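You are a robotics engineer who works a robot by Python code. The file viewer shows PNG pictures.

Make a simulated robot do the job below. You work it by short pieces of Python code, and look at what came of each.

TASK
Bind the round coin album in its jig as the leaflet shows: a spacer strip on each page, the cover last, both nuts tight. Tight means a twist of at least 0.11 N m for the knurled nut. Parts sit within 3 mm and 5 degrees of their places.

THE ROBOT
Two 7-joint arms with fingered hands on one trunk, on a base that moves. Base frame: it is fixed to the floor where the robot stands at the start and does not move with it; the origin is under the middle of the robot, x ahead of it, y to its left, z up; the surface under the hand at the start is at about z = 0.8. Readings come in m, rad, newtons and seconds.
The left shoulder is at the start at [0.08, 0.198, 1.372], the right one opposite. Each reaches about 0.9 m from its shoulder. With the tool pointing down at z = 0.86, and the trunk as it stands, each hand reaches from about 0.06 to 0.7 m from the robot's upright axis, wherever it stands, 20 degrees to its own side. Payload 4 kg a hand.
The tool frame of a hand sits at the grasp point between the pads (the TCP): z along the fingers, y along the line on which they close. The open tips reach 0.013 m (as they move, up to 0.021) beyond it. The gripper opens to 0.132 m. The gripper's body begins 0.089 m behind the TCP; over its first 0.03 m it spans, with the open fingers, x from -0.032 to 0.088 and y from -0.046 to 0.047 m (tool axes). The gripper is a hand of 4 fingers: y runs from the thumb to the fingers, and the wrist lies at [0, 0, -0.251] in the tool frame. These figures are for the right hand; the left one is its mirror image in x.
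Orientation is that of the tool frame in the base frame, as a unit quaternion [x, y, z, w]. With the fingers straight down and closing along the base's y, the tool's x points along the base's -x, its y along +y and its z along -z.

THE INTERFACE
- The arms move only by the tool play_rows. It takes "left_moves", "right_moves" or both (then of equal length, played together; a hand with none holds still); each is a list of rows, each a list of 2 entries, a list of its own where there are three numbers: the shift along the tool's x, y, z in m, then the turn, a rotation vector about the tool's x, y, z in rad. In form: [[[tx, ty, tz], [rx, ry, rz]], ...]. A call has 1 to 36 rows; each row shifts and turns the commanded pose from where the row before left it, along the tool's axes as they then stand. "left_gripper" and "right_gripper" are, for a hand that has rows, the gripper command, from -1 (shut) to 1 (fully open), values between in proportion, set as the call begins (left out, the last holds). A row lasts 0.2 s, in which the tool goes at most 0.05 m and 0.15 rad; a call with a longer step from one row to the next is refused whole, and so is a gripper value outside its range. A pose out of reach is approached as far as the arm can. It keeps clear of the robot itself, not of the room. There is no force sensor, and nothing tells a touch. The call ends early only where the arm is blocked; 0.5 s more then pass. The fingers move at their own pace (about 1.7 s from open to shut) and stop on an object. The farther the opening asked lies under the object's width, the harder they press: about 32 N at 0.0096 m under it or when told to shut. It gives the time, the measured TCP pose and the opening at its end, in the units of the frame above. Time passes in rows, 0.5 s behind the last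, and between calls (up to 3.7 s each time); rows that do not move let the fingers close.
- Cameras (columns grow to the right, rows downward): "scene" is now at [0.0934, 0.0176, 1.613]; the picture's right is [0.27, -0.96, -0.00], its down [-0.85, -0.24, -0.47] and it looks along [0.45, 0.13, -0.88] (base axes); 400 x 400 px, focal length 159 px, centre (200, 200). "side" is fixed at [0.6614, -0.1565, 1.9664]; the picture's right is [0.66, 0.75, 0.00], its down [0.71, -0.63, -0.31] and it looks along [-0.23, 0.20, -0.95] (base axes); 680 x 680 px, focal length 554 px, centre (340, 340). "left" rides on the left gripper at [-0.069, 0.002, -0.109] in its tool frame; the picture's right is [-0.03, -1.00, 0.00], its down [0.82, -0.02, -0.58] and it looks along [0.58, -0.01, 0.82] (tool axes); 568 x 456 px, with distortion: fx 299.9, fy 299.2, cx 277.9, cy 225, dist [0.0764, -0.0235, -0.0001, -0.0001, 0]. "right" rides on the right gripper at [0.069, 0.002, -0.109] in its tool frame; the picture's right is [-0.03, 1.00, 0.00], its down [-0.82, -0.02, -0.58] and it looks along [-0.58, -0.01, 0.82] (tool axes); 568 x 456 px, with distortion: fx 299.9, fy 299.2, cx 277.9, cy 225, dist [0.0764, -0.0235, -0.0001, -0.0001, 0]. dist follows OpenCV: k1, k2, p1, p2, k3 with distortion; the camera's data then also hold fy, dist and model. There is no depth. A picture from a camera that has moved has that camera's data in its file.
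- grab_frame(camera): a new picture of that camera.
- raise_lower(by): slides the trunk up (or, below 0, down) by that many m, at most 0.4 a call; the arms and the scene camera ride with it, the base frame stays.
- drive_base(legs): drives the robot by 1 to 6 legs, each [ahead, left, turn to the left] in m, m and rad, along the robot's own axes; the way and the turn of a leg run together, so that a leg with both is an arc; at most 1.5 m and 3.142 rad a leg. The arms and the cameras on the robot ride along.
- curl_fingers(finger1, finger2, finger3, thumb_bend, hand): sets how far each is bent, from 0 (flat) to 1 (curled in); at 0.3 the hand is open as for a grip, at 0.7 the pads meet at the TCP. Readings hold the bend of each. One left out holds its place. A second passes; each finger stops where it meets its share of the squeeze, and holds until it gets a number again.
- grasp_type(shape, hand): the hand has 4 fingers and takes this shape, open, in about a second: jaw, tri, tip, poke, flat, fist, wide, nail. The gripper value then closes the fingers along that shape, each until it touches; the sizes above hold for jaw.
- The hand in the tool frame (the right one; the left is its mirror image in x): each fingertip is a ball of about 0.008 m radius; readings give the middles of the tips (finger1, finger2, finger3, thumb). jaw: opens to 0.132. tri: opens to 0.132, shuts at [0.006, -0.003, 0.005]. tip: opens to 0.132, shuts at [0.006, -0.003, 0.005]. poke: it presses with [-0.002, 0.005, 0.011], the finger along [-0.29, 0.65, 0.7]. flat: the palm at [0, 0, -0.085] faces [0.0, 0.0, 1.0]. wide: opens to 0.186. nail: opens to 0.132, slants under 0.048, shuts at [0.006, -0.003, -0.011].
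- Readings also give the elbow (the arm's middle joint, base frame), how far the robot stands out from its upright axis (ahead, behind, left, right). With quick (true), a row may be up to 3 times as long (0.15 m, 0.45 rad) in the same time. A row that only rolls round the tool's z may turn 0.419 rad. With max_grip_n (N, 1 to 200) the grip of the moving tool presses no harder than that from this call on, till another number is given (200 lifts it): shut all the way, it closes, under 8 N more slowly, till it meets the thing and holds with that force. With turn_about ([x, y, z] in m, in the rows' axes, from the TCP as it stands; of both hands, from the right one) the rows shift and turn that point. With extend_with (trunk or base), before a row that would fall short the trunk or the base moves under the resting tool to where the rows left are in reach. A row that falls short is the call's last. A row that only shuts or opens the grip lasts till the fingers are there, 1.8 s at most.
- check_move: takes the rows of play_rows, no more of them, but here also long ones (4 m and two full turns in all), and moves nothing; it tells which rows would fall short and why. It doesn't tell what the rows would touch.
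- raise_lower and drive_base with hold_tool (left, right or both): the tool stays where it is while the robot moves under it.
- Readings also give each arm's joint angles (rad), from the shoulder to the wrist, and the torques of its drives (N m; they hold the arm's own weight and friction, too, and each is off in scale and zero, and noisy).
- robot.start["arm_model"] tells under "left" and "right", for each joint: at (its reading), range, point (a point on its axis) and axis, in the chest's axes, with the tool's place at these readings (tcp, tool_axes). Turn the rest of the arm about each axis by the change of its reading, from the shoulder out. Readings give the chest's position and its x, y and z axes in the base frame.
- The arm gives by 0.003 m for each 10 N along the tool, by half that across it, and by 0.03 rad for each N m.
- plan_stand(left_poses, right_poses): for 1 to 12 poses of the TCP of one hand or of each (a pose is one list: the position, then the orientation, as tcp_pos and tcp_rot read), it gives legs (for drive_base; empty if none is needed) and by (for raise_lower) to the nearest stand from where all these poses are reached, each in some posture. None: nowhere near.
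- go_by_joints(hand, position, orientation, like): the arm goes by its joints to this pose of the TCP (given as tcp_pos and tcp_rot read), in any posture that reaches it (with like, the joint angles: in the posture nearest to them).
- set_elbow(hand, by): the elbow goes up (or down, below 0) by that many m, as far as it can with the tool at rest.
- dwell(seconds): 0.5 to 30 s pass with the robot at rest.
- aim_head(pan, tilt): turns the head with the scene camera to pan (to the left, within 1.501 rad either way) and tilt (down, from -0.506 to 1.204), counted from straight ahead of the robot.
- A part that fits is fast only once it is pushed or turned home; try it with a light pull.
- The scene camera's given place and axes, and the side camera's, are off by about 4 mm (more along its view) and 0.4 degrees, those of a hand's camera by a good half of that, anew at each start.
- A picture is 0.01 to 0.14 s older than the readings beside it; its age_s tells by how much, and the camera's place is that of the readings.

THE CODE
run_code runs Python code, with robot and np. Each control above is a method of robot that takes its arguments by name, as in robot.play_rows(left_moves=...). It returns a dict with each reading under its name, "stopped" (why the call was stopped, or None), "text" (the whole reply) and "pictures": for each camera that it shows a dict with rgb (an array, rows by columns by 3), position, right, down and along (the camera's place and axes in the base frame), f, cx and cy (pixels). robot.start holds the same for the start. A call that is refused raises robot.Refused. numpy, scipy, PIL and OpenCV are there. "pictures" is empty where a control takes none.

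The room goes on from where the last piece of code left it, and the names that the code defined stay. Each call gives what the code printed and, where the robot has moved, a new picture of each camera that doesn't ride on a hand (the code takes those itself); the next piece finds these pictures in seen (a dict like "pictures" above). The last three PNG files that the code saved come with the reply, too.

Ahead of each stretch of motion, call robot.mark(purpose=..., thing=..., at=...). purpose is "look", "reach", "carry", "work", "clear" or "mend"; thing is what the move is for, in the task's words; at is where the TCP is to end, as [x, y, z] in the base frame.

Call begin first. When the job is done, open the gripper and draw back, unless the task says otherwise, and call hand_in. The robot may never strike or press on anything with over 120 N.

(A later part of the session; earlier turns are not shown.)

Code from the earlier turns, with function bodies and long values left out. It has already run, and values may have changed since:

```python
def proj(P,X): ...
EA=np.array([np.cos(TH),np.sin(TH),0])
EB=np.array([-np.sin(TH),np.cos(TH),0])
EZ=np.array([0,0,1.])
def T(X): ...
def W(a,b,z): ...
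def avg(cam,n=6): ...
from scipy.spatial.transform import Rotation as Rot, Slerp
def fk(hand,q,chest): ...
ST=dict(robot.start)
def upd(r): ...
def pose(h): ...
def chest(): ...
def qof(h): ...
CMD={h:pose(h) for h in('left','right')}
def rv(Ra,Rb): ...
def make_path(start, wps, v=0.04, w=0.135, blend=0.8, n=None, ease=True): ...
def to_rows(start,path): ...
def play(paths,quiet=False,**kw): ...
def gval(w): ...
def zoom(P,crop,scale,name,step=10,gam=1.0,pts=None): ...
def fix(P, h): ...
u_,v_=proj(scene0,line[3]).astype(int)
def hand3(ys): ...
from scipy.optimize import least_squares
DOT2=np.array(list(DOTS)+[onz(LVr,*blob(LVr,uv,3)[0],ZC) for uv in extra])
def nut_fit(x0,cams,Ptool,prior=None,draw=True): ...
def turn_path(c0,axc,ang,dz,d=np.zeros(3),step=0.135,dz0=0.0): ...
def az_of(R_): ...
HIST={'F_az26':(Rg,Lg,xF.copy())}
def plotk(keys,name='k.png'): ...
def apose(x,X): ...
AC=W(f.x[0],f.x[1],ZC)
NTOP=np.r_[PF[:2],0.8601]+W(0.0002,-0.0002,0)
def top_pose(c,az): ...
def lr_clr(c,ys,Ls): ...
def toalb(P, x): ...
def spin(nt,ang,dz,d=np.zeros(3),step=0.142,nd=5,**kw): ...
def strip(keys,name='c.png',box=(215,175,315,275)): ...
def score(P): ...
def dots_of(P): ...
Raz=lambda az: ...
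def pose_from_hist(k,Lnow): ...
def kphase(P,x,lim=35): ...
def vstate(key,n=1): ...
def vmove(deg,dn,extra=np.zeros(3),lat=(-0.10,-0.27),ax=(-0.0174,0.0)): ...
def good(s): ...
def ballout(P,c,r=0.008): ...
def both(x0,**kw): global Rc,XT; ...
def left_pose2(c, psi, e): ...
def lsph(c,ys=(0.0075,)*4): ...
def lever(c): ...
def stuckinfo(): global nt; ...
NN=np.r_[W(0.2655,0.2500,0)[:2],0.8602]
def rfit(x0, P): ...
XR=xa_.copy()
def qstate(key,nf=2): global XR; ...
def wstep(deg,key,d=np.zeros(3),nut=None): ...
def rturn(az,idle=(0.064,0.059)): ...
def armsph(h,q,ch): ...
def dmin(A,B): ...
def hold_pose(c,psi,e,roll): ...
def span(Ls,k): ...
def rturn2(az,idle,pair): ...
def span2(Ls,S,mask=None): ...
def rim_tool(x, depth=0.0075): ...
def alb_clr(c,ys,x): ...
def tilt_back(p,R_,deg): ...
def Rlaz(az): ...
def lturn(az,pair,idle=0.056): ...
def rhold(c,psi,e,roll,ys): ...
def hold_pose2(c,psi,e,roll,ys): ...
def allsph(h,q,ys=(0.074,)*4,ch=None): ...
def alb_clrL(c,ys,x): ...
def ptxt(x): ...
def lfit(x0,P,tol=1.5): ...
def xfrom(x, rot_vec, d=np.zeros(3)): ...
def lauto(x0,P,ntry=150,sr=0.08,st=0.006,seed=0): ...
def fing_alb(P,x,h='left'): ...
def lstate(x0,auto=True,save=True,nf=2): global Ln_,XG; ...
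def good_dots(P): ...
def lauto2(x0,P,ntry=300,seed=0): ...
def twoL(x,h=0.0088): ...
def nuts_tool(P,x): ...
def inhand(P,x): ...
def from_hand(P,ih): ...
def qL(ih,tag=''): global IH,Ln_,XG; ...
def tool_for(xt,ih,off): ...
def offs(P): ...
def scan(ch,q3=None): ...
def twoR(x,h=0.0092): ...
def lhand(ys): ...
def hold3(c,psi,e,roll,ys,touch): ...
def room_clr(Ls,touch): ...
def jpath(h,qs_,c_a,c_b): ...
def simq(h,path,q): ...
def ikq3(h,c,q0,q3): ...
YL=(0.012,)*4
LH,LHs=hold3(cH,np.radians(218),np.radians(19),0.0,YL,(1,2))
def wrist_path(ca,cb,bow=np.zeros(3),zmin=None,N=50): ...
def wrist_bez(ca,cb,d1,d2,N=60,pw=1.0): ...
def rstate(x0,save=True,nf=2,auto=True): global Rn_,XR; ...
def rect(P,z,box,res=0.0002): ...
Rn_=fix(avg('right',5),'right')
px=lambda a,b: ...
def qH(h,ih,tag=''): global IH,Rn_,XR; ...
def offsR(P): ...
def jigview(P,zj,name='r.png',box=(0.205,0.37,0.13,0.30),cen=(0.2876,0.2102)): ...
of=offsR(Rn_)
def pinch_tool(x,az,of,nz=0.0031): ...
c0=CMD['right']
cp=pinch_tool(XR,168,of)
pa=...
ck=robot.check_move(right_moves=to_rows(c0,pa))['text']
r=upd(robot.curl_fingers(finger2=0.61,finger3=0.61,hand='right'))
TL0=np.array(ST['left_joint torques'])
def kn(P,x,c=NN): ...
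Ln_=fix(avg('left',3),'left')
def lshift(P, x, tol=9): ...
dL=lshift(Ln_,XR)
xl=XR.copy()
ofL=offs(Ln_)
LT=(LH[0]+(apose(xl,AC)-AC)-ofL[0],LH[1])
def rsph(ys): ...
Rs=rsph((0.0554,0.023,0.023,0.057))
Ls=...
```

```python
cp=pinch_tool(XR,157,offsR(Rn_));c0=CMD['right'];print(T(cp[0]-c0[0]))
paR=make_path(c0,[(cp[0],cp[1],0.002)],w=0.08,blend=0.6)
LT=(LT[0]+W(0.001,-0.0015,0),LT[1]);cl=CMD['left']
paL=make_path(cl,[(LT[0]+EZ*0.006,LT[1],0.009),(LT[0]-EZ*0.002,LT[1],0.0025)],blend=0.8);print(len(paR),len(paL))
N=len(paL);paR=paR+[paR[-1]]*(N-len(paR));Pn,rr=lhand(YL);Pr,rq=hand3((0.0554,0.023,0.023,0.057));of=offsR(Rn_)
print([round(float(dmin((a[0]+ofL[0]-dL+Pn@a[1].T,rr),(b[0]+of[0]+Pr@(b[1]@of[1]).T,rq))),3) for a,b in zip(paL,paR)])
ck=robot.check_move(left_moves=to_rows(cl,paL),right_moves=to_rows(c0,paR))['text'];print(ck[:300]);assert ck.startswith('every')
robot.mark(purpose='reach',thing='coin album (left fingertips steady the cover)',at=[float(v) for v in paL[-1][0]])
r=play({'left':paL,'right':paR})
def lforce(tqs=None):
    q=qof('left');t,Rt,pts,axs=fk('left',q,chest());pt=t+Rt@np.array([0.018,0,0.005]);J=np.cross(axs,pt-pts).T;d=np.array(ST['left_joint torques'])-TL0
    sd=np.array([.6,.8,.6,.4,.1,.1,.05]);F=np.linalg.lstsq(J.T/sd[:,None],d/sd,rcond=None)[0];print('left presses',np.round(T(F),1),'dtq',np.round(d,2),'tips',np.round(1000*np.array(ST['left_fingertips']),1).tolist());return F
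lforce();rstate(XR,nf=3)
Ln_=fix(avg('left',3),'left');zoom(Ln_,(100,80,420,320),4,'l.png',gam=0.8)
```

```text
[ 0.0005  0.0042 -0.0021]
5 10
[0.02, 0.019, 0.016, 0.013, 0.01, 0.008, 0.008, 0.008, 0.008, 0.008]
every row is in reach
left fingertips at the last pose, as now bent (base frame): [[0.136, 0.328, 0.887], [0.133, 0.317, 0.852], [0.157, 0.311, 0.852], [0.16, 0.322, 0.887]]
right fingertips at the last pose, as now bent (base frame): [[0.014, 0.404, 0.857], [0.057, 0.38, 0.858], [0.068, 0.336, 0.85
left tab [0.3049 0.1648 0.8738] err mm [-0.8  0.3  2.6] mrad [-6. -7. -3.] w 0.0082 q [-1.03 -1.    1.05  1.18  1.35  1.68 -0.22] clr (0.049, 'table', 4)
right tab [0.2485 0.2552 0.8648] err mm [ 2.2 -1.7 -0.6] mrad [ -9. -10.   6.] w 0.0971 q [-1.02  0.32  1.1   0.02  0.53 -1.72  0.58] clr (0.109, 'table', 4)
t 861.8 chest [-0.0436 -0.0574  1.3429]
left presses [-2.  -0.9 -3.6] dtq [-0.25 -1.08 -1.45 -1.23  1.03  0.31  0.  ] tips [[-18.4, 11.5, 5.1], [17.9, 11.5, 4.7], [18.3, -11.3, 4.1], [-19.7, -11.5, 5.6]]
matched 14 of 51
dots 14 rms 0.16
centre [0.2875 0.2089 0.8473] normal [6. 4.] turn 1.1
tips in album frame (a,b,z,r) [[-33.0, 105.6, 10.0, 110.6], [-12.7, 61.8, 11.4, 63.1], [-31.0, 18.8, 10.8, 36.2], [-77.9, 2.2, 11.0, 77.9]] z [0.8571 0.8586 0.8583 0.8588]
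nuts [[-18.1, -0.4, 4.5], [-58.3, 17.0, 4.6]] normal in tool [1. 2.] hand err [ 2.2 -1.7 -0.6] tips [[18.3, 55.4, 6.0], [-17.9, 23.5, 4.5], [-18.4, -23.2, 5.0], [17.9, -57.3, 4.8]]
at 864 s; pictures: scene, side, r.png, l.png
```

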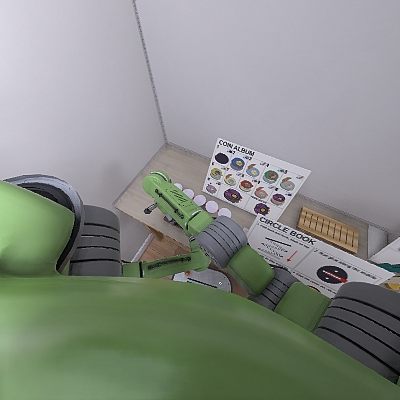

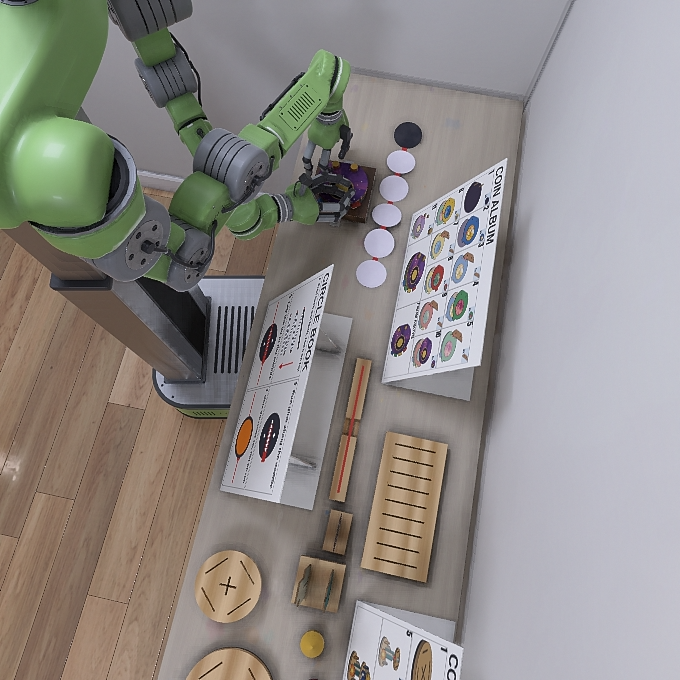

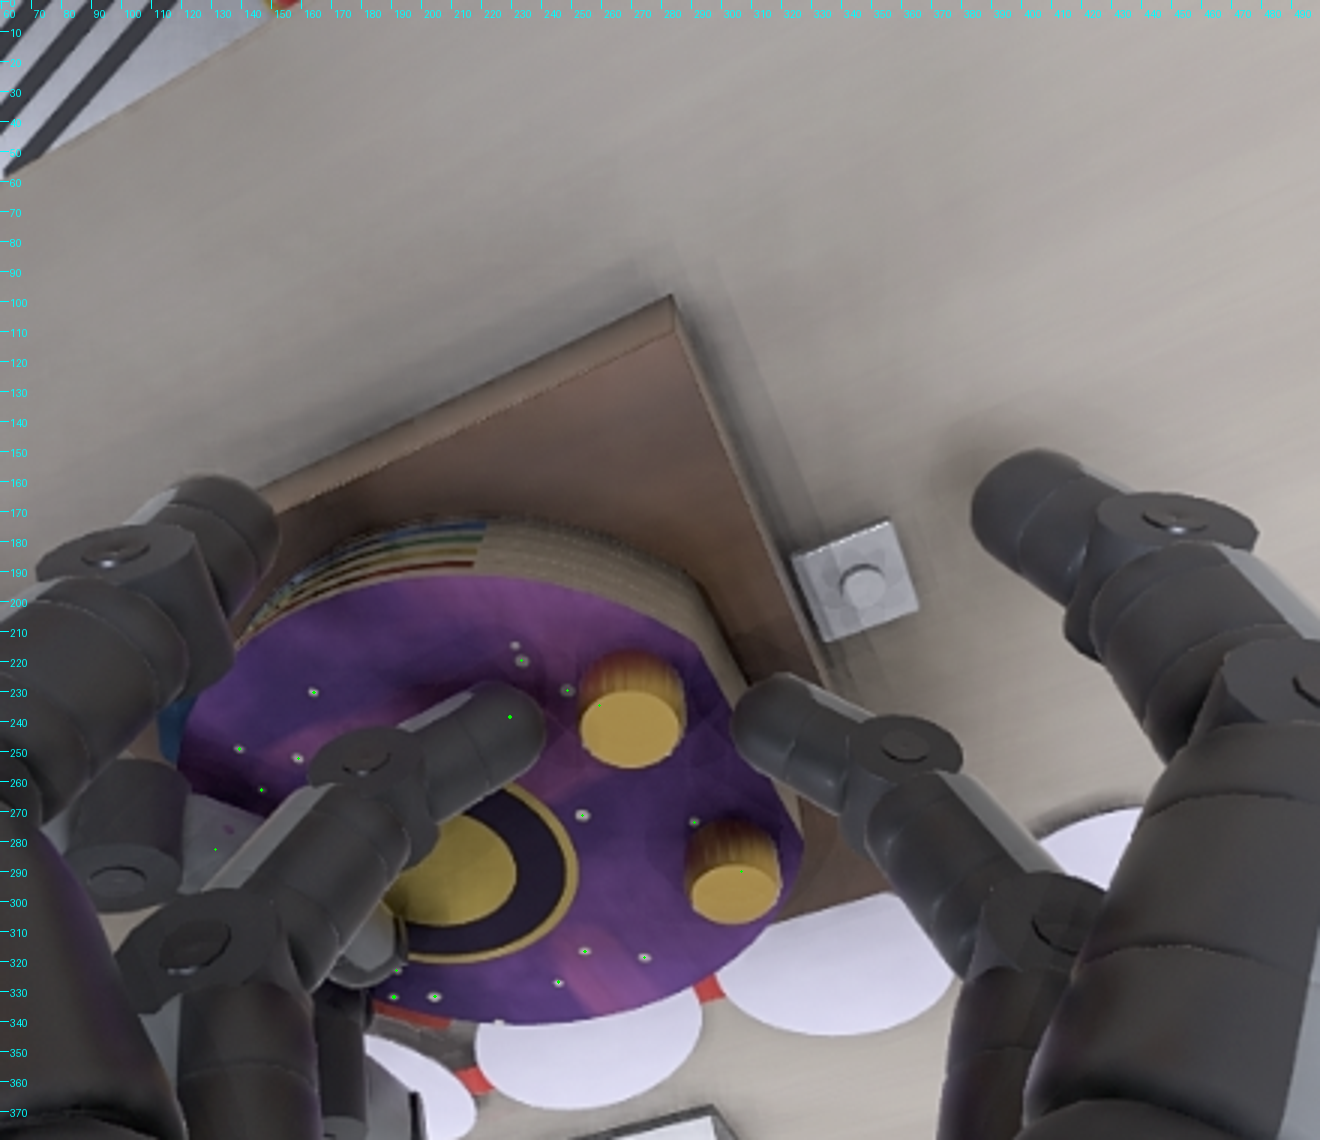

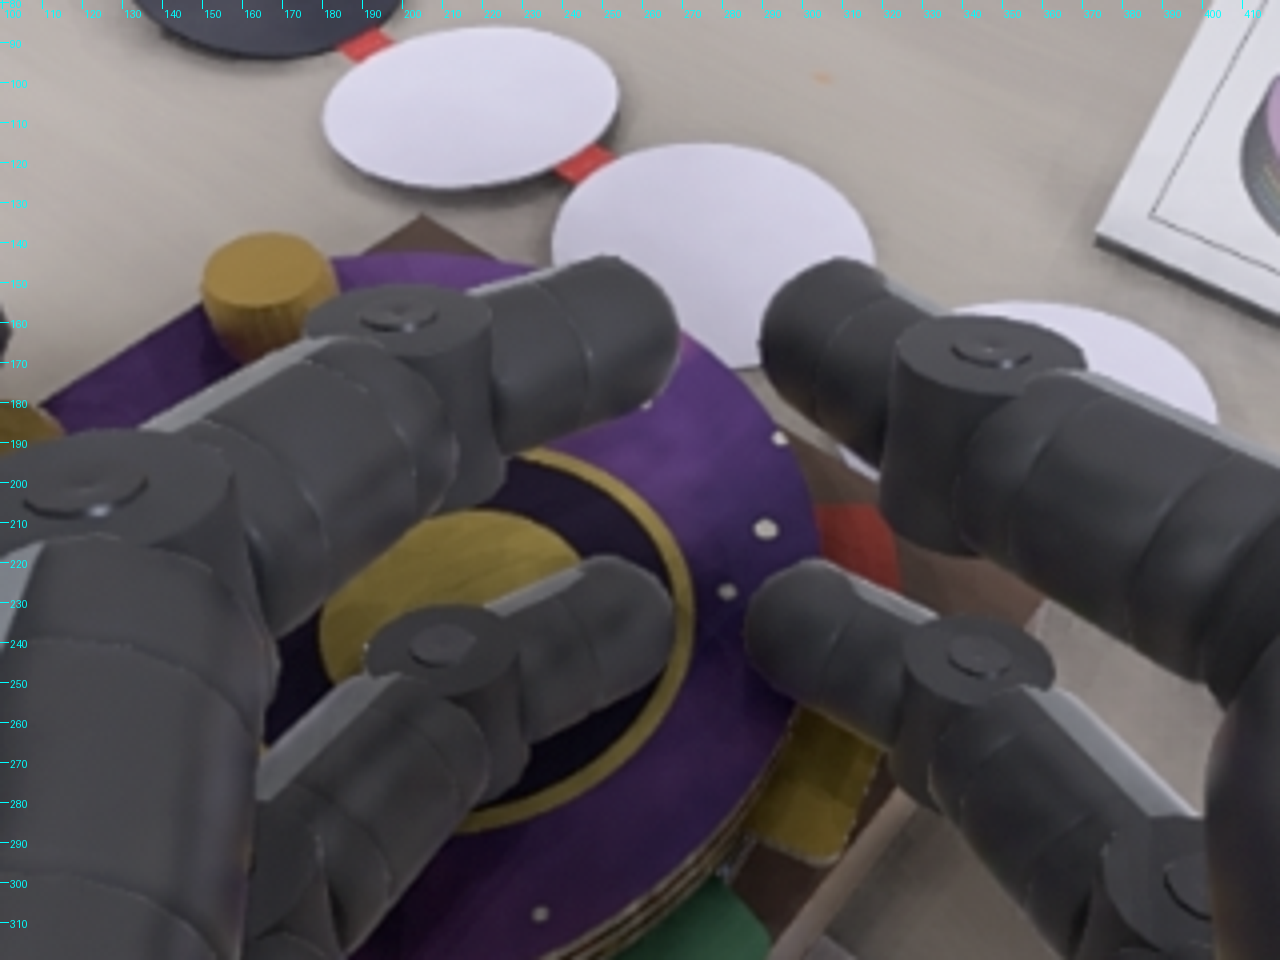

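```python
c0=CMD['right'];cl=CMD['left']
paR=[(c0[0]+c0[1]@np.array([-0.0001,-0.0002,0.0016])*s,c0[1]) for s in (0.5,1.0)];paL=[(cl[0]-EZ*0.001*s,cl[1]) for s in (0.5,1.0)]
robot.mark(purpose='reach',thing='second knurled nut',at=[float(v) for v in paR[-1][0]])
r=play({'left':paL,'right':paR});lforce();rstate(XR,nf=6,auto=False,save=False)
print('near',kn(Rn_,XR),'far',kn(Rn_,XR,NTOP),ST['right_joint torques'])
a_=np.radians(np.arange(0,360,15));circ=0.009*(np.cos(a_)[:,None]*EA+np.sin(a_)[:,None]*EB)
zoom(Rn_,(215,195,335,315),9,'r.png',pts=np.vstack([proj(Rn_,apose(XR,c+circ)) for c in (NN,NTOP)]),gam=0.7)
HIST['n0']=(toalb(Rn_,XR),toalb(Rn_,XR),np.r_[NN,0,0]);plotk(['n0'])
```

```text
left tab [0.3047 0.1647 0.8736] err mm [-1.   0.2  3.4] mrad [-6. -7. -3.] w 0.0083 q [-1.03 -1.    1.05  1.18  1.35  1.68 -0.22] clr (0.049, 'table', 4)
right tab [0.2479 0.2552 0.8611] err mm [ 1.6 -1.5 -2.7] mrad [ -9. -10.   6.] w 0.0971 q [-1.02  0.32  1.09  0.02  0.53 -1.72  0.58] clr (0.106, 'table', 4)
t 864.3 chest [-0.0436 -0.0574  1.3429]
left presses [-2.3 -1.6 -6.4] dtq [-0.44 -0.76 -2.61 -1.89  1.71  0.4   0.06] tips [[-18.4, 11.5, 5.1], [17.9, 11.5, 4.7], [18.3, -11.3, 4.1], [-19.7, -11.5, 5.6]]
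dots 10 rms 0.12
centre [0.2873 0.2099 0.8486] normal [2. 1.] turn 1.1
tips in album frame (a,b,z,r) [[-32.5, 105.0, 7.6, 110.0], [-12.2, 61.3, 9.1, 62.5], [-30.4, 18.3, 8.6, 35.5], [-77.3, 1.6, 8.8, 77.4]] z [0.8562 0.8577 0.8573 0.8576]
nuts [[-17.4, -0.1, 2.2], [-57.6, 17.2, 2.3]] normal in tool [-0. -0.] hand err [ 1.6 -1.5 -2.7] tips [[18.3, 55.4, 6.0], [-17.9, 23.5, 4.5], [-18.4, -23.2, 5.0], [17.9, -57.3, 4.8]]
near (np.float64(9.282566628670391), np.float64(0.02190747204057586), np.float64(156.3732368564359)) far (np.float64(10.731552993606183), np.float64(0.05360237284660266), np.float64(156.3732368564359)) [1.38, 14.16, 12.65, 7.13, -0.01, -0.06, -0.07]
at 865 s; pictures: scene, side, r.png, k.png
```

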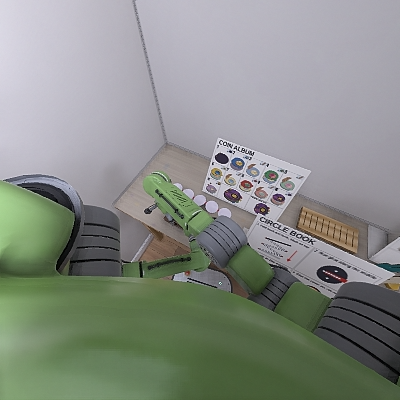

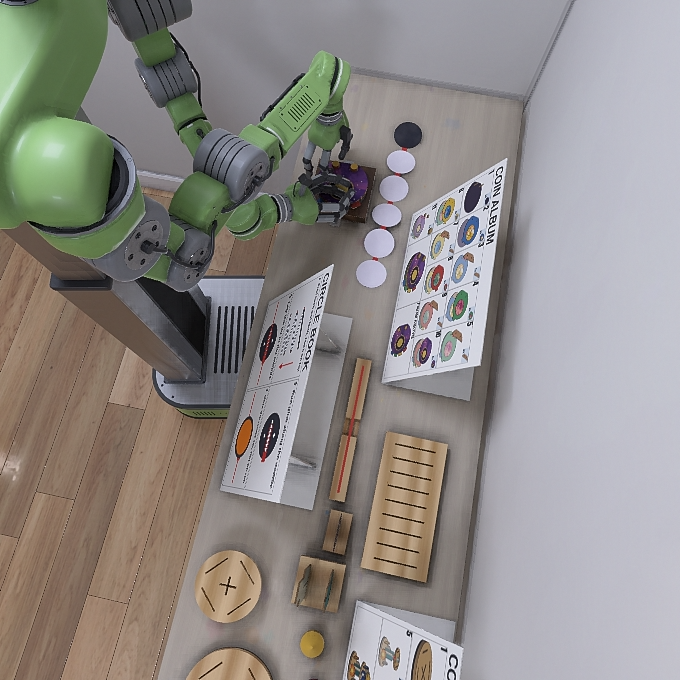

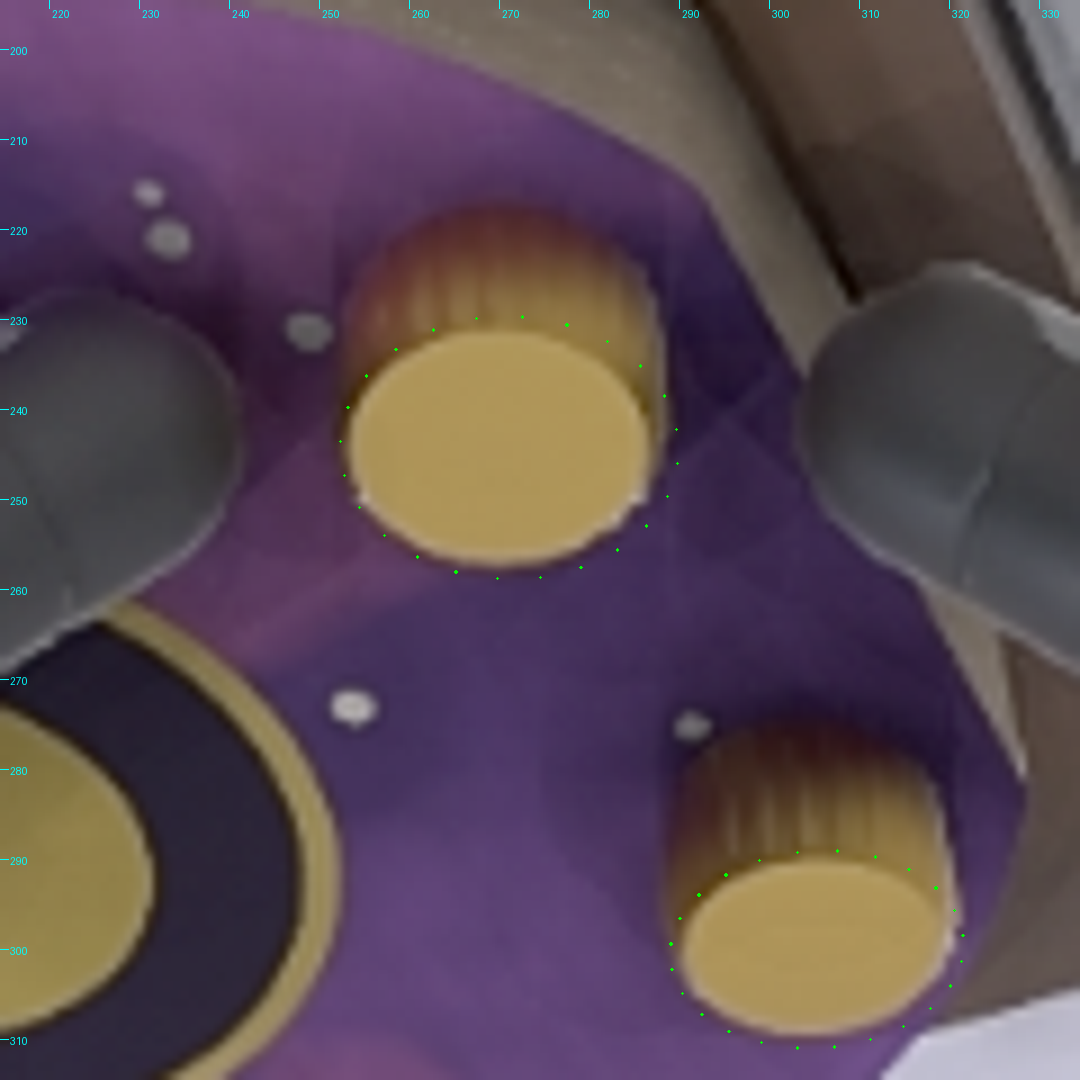

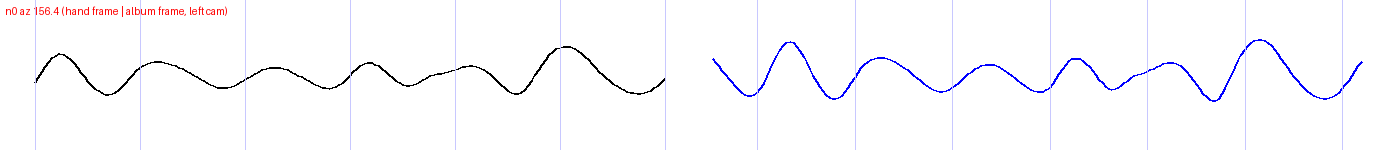

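```python
KL=[]
def look(tag,nf=3):
    global XR,Rn_
    Rn_=fix(avg('right',nf),'right');P=Rn_;x,n=rfit(XR,P);XR=x
    nut=1000*(apose(XR,NN)-P['toolp'])@P['toolR'];Ra=Rot.from_rotvec(XR[:3]).as_matrix();turn=np.degrees(np.arctan2((Ra@EA)@EB,(Ra@EA)@EA));nr=1000*T(Ra@EZ)[:2]
    Pg=toalb(P,XR);HIST[tag]=(Pg,Pg,np.r_[NN,0,0]);ph,am=kphase(Pg,np.r_[NN,0,0]);az=az_of(Pg['toolR']);tqs=np.array(ST['right_joint torques'])
    print('==',tag,'t',ST['time'],'dots',n,'az %.1f'%az,'nut',np.round(nut,1),'turn %.1f'%turn,'normal',np.round(nr),'centre',np.round(1000*T(apose(XR,AC)-AC),1),'| knurl album %.1f hand %.1f (%.3f)'%(ph,(ph-az)%15,am))
    print('   tq',tqs,'err',np.round(1000*T(pose('right')[0]-CMD['right'][0]),1),'tips',np.round(1000*np.array(ST['right_fingertips'])[1:3],1).tolist(),'left J5',ST['left_joint torques'][4])
    s=dict(tag=tag,nut=nut,turn=turn,nr=nr,az=az,ph=ph,am=am,n=n,tq=tqs);KL.append(s);return s
def twist(deg,d=np.zeros(3),step=0.142):
    r=spin(np.array([-0.0179,0,0.005]),deg,0,d,step=step,nd=3,quiet=True);assert not r['stopped'];return r
robot.mark(purpose='work',thing='second knurled nut',at=[float(v) for v in CMD['right'][0]])
r=upd(robot.curl_fingers(finger2=0.688,finger3=0.688,hand='right'))
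s=look('p0',2)
if abs(s['nut'][0]+17.9)<1.5 and s['nut'][2]<4.2 and np.abs(s['nr']).max()<20:
    twist(37.5,d=EZ*0.0005);s=look('t1')
plotk([k['tag'] for k in KL]);strip([k['tag'] for k in KL])
```

```text
== p0 t 866.4 dots 13 az 156.3 nut [-17.9  -0.3   5.4] turn 1.1 normal [4. 2.] centre [-0.5  1.  -1. ] | knurl album 12.9 hand 6.6 (0.024)
   tq [ 0.95 11.73  9.87  5.28  0.    0.12 -0.02] err [ 2.1 -0.5  0.8] tips [[-18.1, 13.6, 4.8], [-18.0, -15.5, 6.4]] left J5 0.49
at 867 s; pictures: scene, side, k.png, c.png
```

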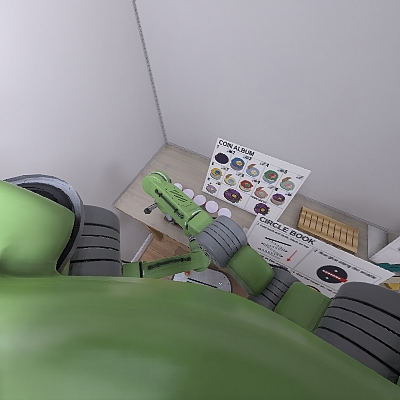

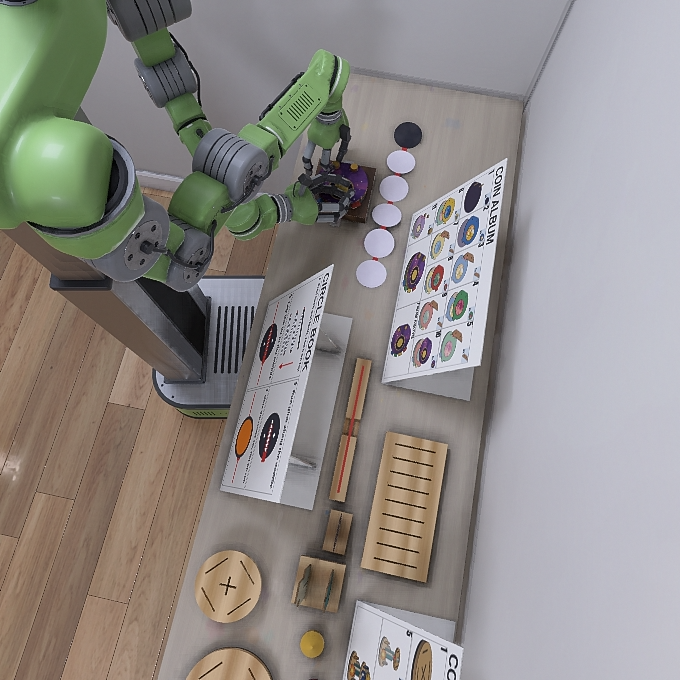

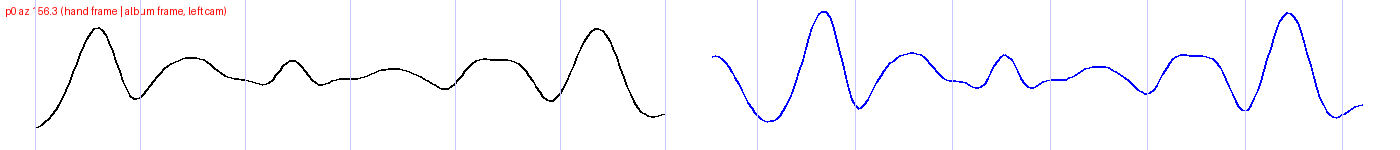

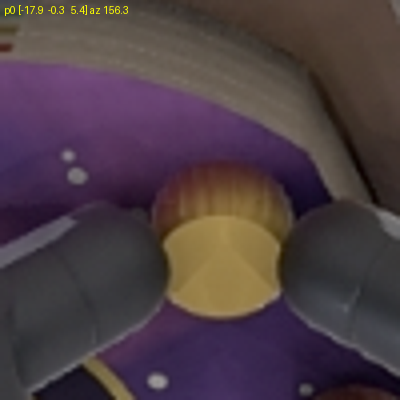

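```python
s=look('p0b',1)
r=upd(robot.curl_fingers(finger2=0.64,finger3=0.64,hand='right'))
s=look('o0',4)
plotk([k['tag'] for k in KL]);strip([k['tag'] for k in KL])
```

```text
== p0b t 866.4 dots 13 az 156.3 nut [-17.6   0.1   4.8] turn 1.0 normal [3. 4.] centre [-1.5 -1.3 -1. ] | knurl album 12.5 hand 6.2 (0.019)
   tq [ 0.95 11.73  9.87  5.28  0.    0.12 -0.02] err [ 2.1 -0.5  0.8] tips [[-18.1, 13.6, 4.8], [-18.0, -15.5, 6.4]] left J5 0.49
== o0 t 872.6 dots 13 az 156.3 nut [-17.6  -0.7   2.2] turn 1.0 normal [3. 3.] centre [-0.5 -1.4 -1.3] | knurl album 12.3 hand 6.0 (0.020)
   tq [ 0.67 14.37 12.12  6.22  0.2   0.01 -0.02] err [ 3.2 -1.2 -2.2] tips [[-17.7, 18.1, 4.7], [-18.9, -18.0, 4.7]] left J5 0.57
at 873 s; pictures: scene, side, k.png, c.png
```

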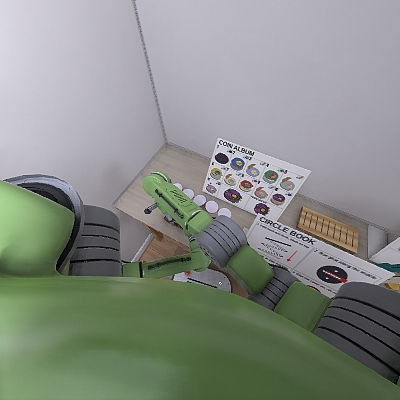

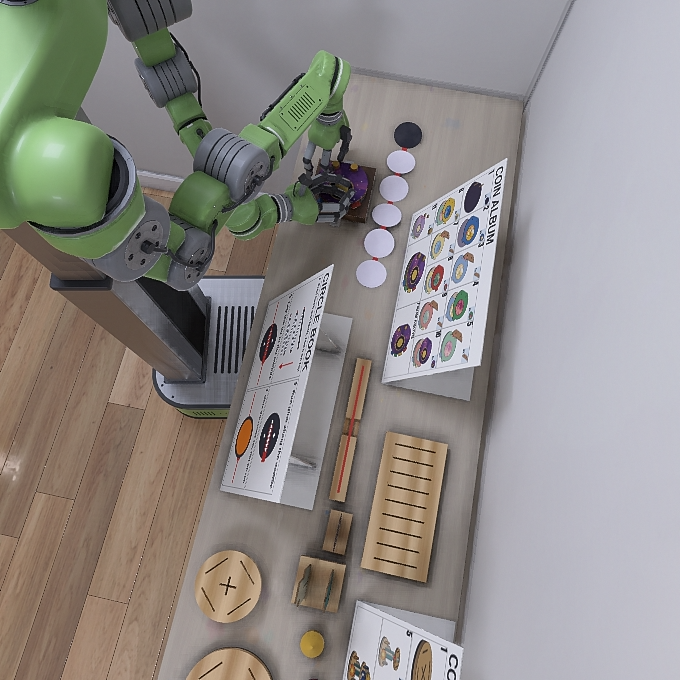

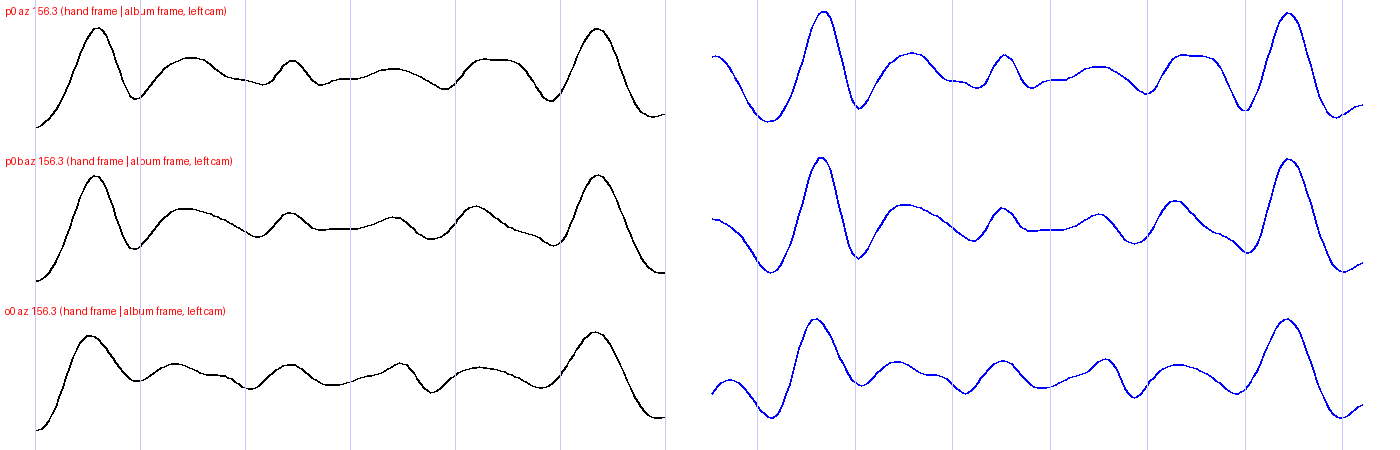

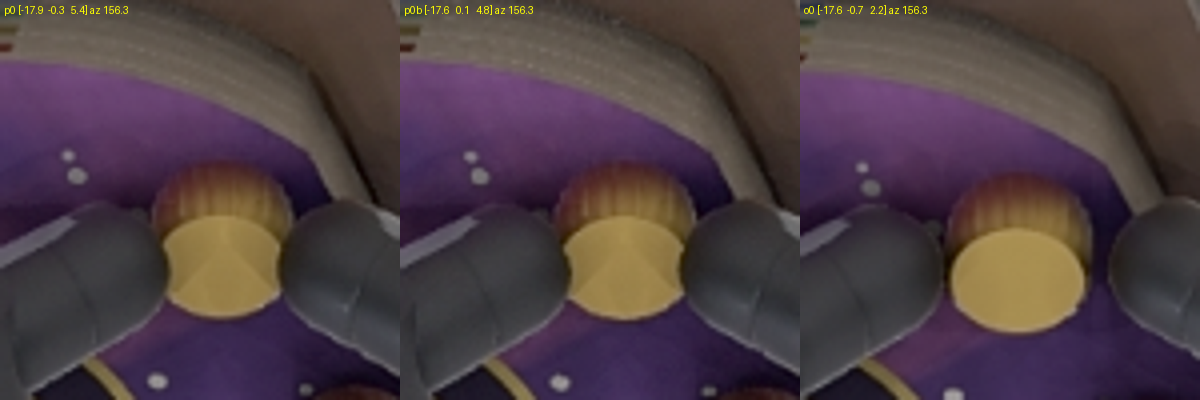

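```python
r=upd(robot.curl_fingers(finger2=0.682,finger3=0.680,hand='right'))
s=look('p1',2)
strip([k['tag'] for k in KL[-2:]])
```

```text
== p1 t 878.0 dots 13 az 156.2 nut [-17.4  -0.7   5. ] turn 1.1 normal [2. 3.] centre [-0.4 -0.  -1.5] | knurl album 10.7 hand 4.5 (0.016)
   tq [ 0.92 12.11  9.73  5.1   0.17  0.26 -0.06] err [ 2.6 -0.6  1.7] tips [[-17.8, 14.5, 5.9], [-17.7, -14.6, 6.4]] left J5 0.49
at 878 s; pictures: scene, side, c.png
```

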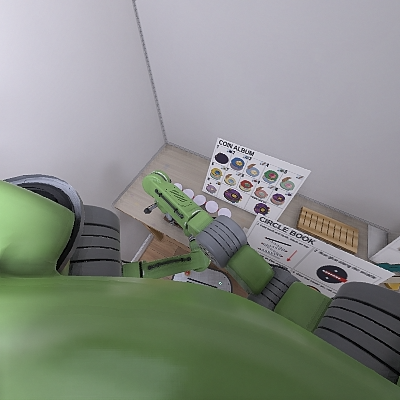

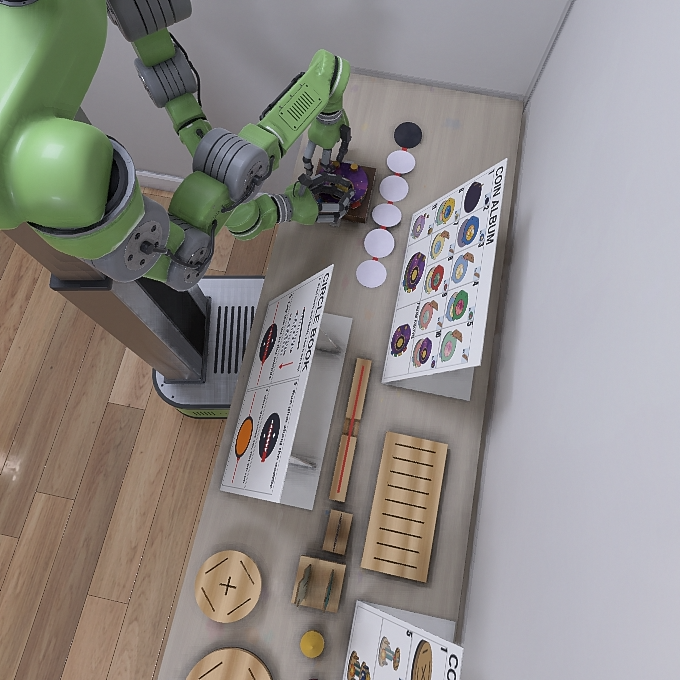

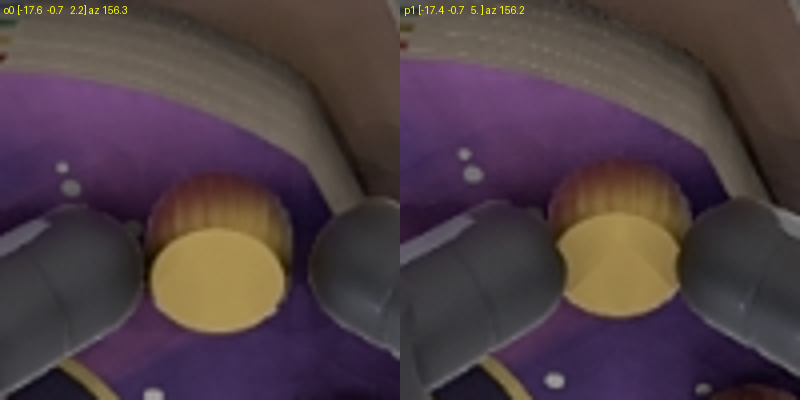

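```python
twist(37.5);s=look('t1')
plotk([k['tag'] for k in KL[-3:]]);strip([k['tag'] for k in KL[-3:]])
```

```text
== t1 t 884.3 dots 9 az 118.6 nut [-18.1   0.7   4.4] turn 1.0 normal [9. 4.] centre [-0.7 -0.5 -1.3] | knurl album 6.1 hand 7.5 (0.034)
   tq [ 1.04 11.84  9.65  4.92  0.27  0.2  -0.02] err [ 2.3 -0.3  0.1] tips [[-17.8, 14.5, 5.9], [-17.7, -14.6, 6.4]] left J5 0.49
at 885 s; pictures: scene, side, k.png, c.png
```

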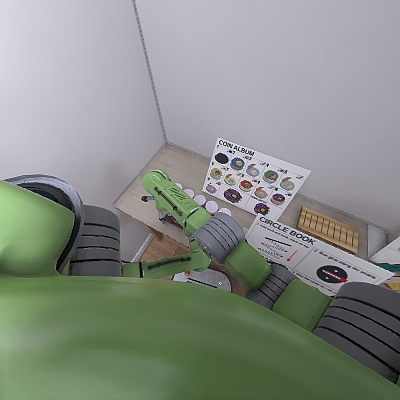

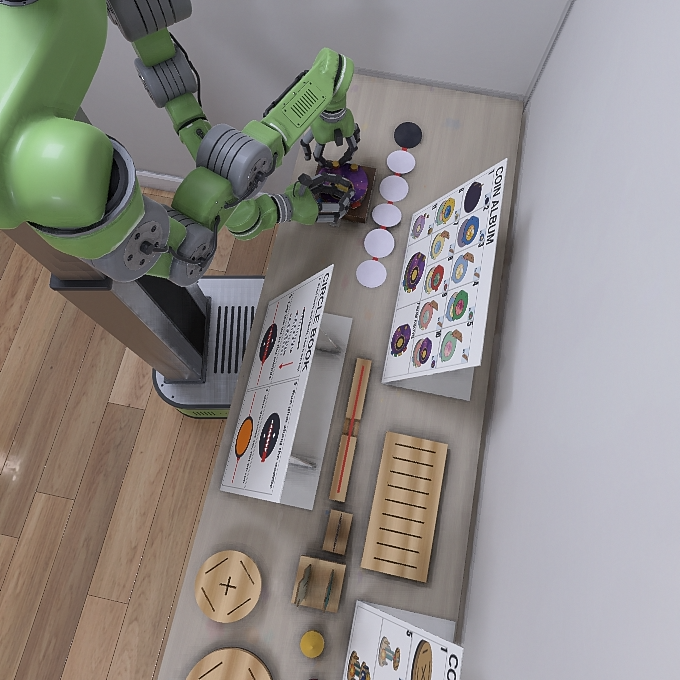

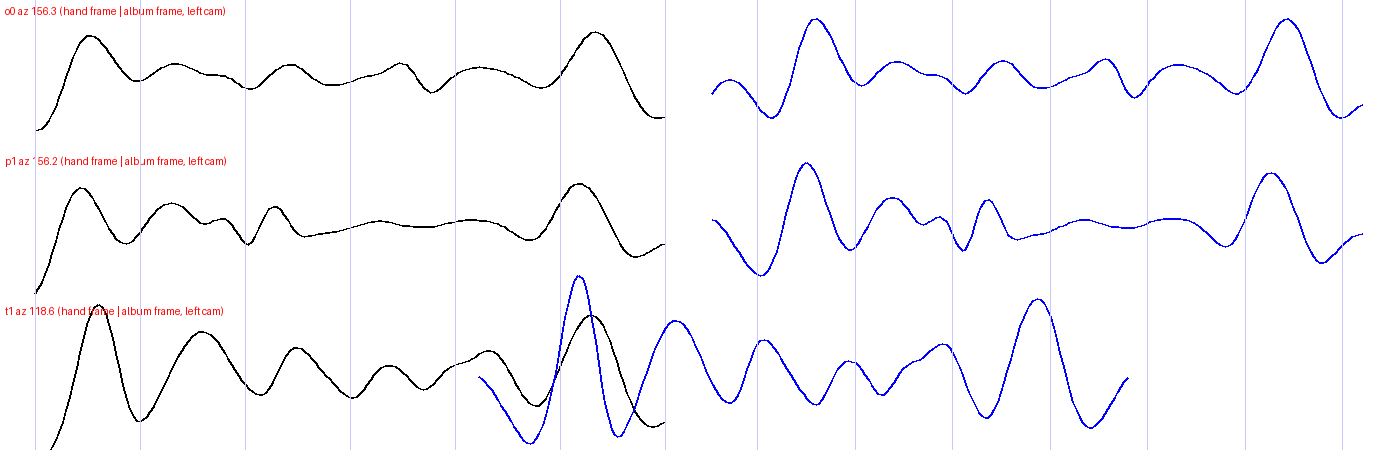

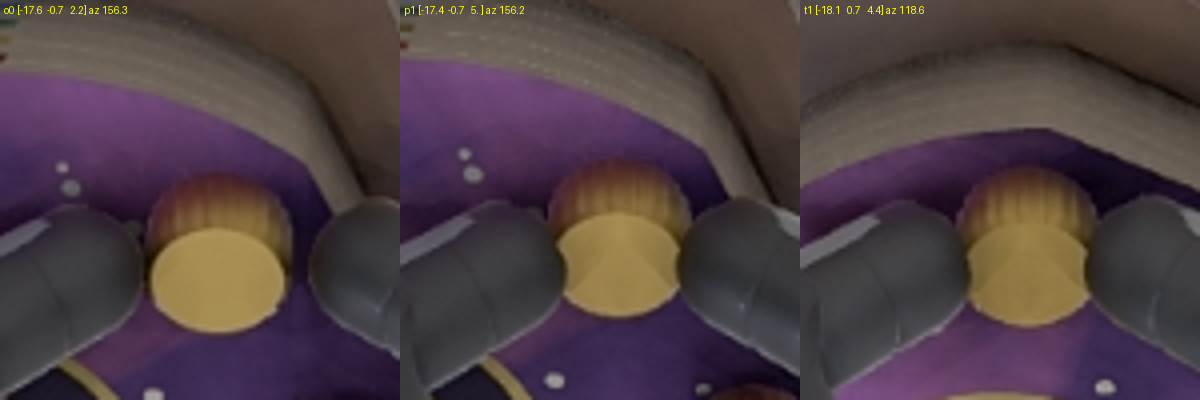

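```python
twist(37.5);s=look('t2')
plotk([k['tag'] for k in KL[-3:]]);strip([k['tag'] for k in KL[-3:]])
```

```text
== t2 t 890.6 dots 10 az 80.7 nut [-17.9   0.7   4.2] turn 1.2 normal [3. 3.] centre [ 0.6 -0.8 -3. ] | knurl album 9.0 hand 3.3 (0.045)
   tq [ 0.83 11.62  9.13  4.54  0.13 -0.01  0.01] err [ 2.6  0.1 -0.6] tips [[-17.3, 15.3, 6.2], [-17.5, -14.1, 5.6]] left J5 0.55
at 891 s; pictures: scene, side, k.png, c.png
```

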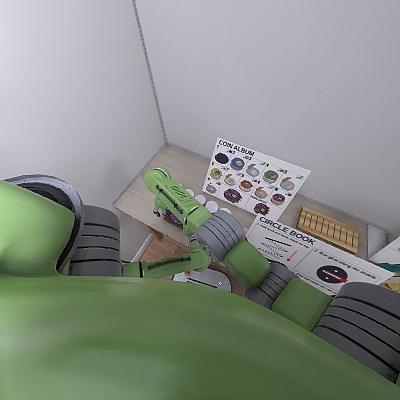

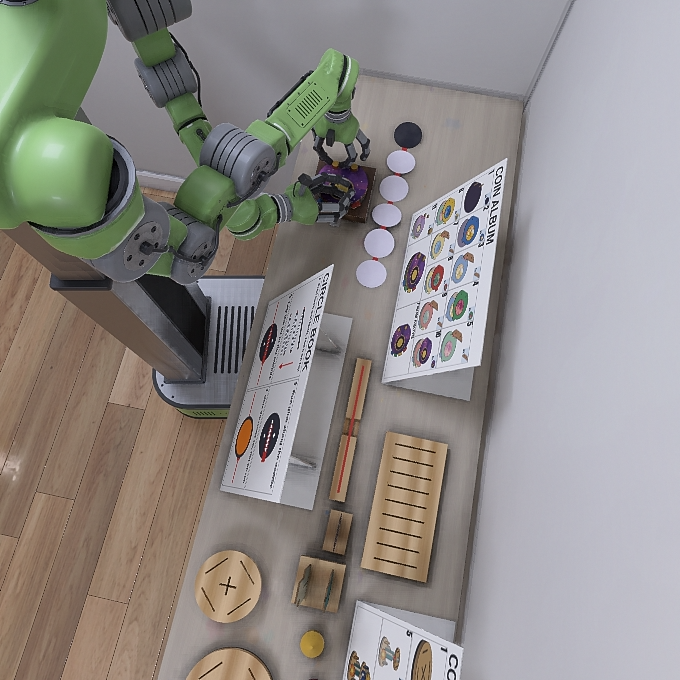

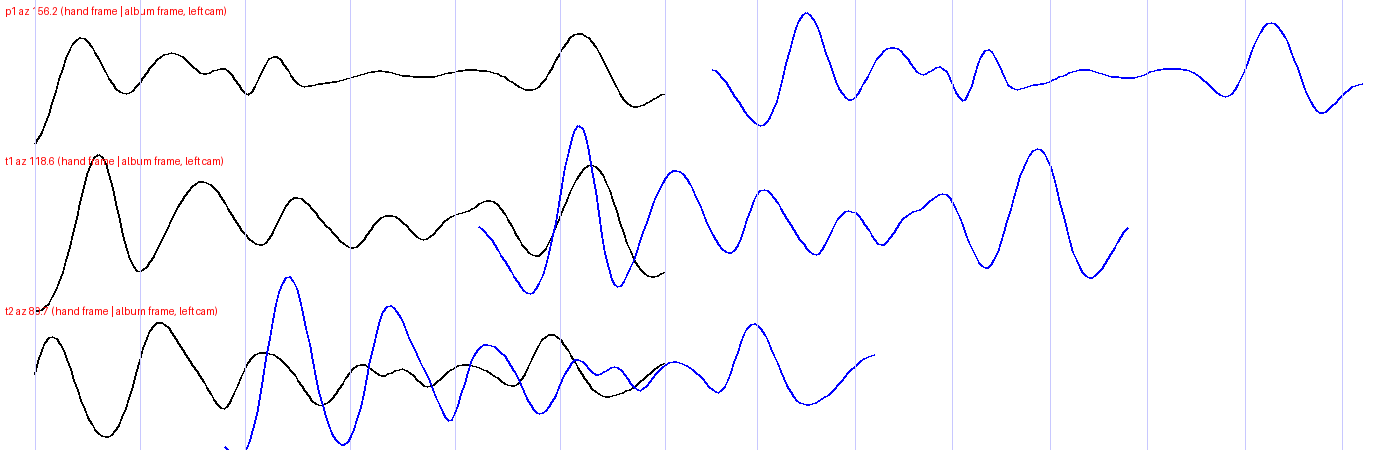

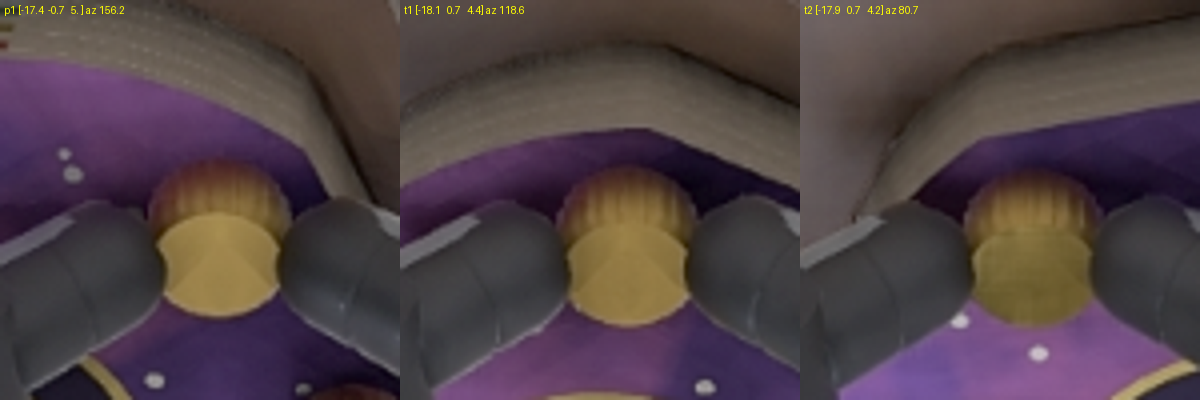

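```python
def refine(tag):
    Pg=HIST[tag][0];x=nut_fit(np.r_[NN,0,0],[Pg],Pg,draw=False)
    # keep only the sideways part of the correction
    v=Pg['toolR'][:,1];d=((x[:3]-NN)-((x[:3]-NN)@u_(Pg))*u_(Pg));y=np.r_[NN+d,0,0];ph,am=kphase(Pg,y);az=az_of(Pg['toolR'])
    print('   ',tag,'shift',np.round(1000*d@Pg['toolR'],2),'album %.1f hand %.1f (%.3f)'%(ph,(ph-az)%15,am));HIST[tag+'r']=(Pg,Pg,y);return ph
def u_(P): v=NN-P['position'];return v/np.linalg.norm(v)
for t_ in ('p0','p0b','o0','p1','t1','t2'): refine(t_)
Ln_=fix(avg('left',3),'left');zoom(Ln_,(20,110,220,250),6,'l.png',gam=0.7)
```

```text
top [0.2654 0.2494 0.8602] tilt [0.  0.1] n [(29, 19)] rms 0.25 in tool [-0.018  -0.0009  0.0054] [-0.002  0.006 -1.   ]
    p0 shift [-0.06 -0.57 -0.07] album 8.7 hand 2.4 (0.025)
top [0.2653 0.2495 0.8604] tilt [ 0.1 -0. ] n [(28, 18)] rms 0.20 in tool [-0.0176 -0.0004  0.0046] [-0.005  0.003 -1.   ]
    p0b shift [-0.06 -0.56 -0.07] album 8.1 hand 1.8 (0.019)
top [0.2654 0.2495 0.8602] tilt [-0.2  0. ] n [(29, 18)] rms 0.19 in tool [-0.0177 -0.0012  0.0022] [ 0.003 -0.001 -1.   ]
    o0 shift [-0.04 -0.49 -0.06] album 8.7 hand 2.4 (0.020)
top [0.2654 0.2495 0.8602] tilt [-0.3  0.1] n [(29, 19)] rms 0.20 in tool [-0.0175 -0.0013  0.005 ] [ 0.002  0.002 -1.   ]
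    p1 shift [-0.06 -0.53 -0.07] album 6.8 hand 0.5 (0.016)
top [0.265  0.2494 0.8603] tilt [-0.3  0. ] n [(26, 20)] rms 0.19 in tool [-0.0185 -0.      0.0044] [ 0.009  0.011 -1.   ]
    t1 shift [-0.22 -0.71 -0.2 ] album 0.4 hand 1.8 (0.026)
top [0.2653 0.2488 0.8595] tilt [ 0.8 -0.9] n [(22, 15)] rms 0.21 in tool [-0.0191  0.0007  0.0049] [ 0.009  0.023 -1.   ]
    t2 shift [-0.38  0.01 -0.3 ] album 9.1 hand 3.3 (0.044)
at 895 s; pictures: l.png
```

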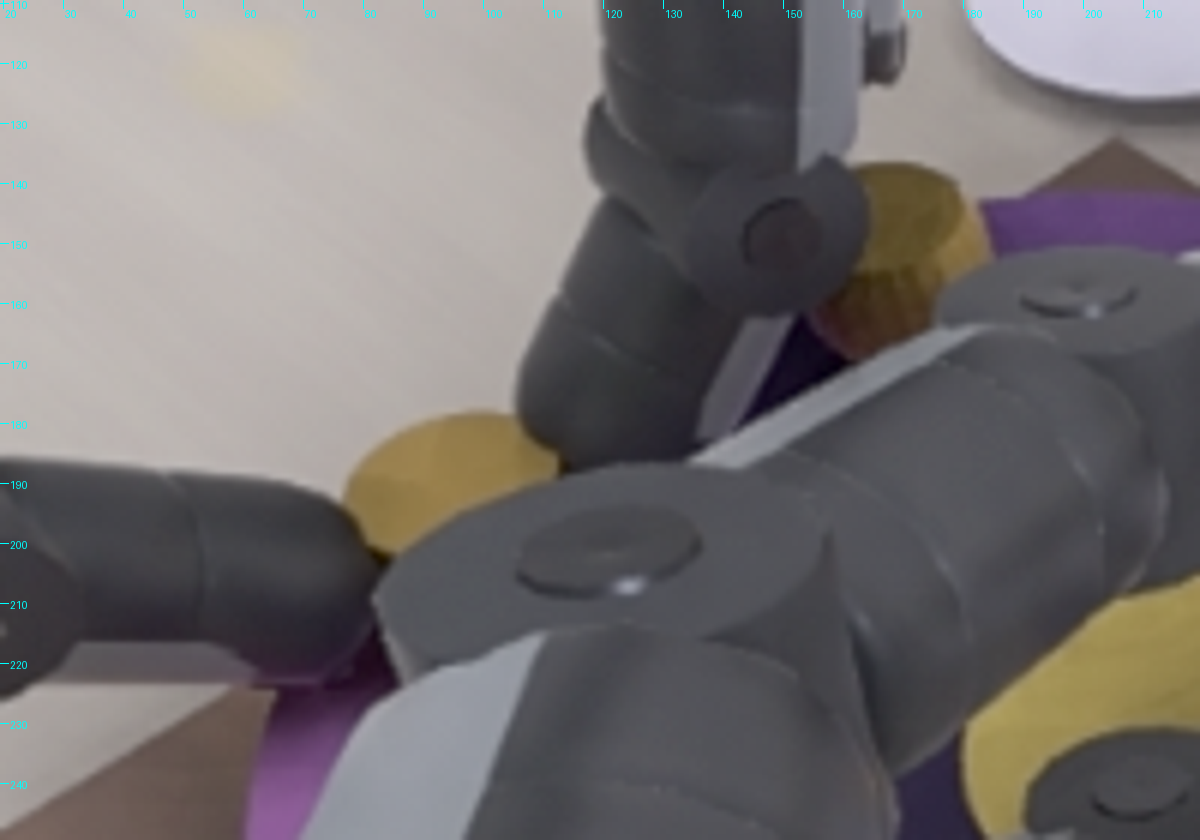

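```python
Ls=(Ln_['toolp']-dL+lhand(YL)[0]@Ln_['toolR'].T,lhand(YL)[1]);of=offsR(Rn_);c0=CMD['right']
pa=turn_path(c0,c0[0]+c0[1]@np.array([-0.0179,0,0.005]),np.radians(45),0);ys=(0.0554,0.0145,0.0145,0.057)
print([lr_clr((c[0]+of[0],c[1]@of[1]),ys,Ls)[0] for c in pa])
ft=np.array(ST['right_fingertips'])[[0,3]];print([np.round(1000*(np.linalg.norm((c[0]+of[0]+ft@(c[1]@of[1]).T-apose(XR,NTOP))[:,:2],axis=1).min()-0.017),1) for c in pa])
twist(45);s=look('t3');refine('t3')
plotk([k+'r' for k in ('t1','t2','t3')]);strip([k['tag'] for k in KL[-3:]])
```

```text
[0.041, 0.036, 0.031, 0.026, 0.021, 0.017, 0.015]
[np.float64(12.1), np.float64(8.0), np.float64(5.4), np.float64(4.8), np.float64(6.5), np.float64(9.9), np.float64(12.1)]
== t3 t 901.3 dots 4 az 45.5 nut [-7.4 -8.7 -4.1] turn -8.2 normal [ 38. -40.] centre [-5.3  9.   4.1] | knurl album 1.4 hand 0.9 (0.032)
   tq [ 2.22 14.36 11.2   6.56 -0.43  0.73 -0.04] err [ 0.6 -1.9 -0.6] tips [[-17.3, 15.3, 6.2], [-17.5, -14.1, 5.6]] left J5 0.49
top [0.2651 0.2498 0.8597] tilt [-2.1 -7.1] n [(13, 7)] rms 0.43 in tool [-0.0078 -0.0089 -0.0036] [-0.085  0.107 -0.991]
    t3 shift [-0.04 -0.11 -0.05] album 0.5 hand 15.0 (0.032)
at 902 s; pictures: scene, side, k.png, c.png
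```

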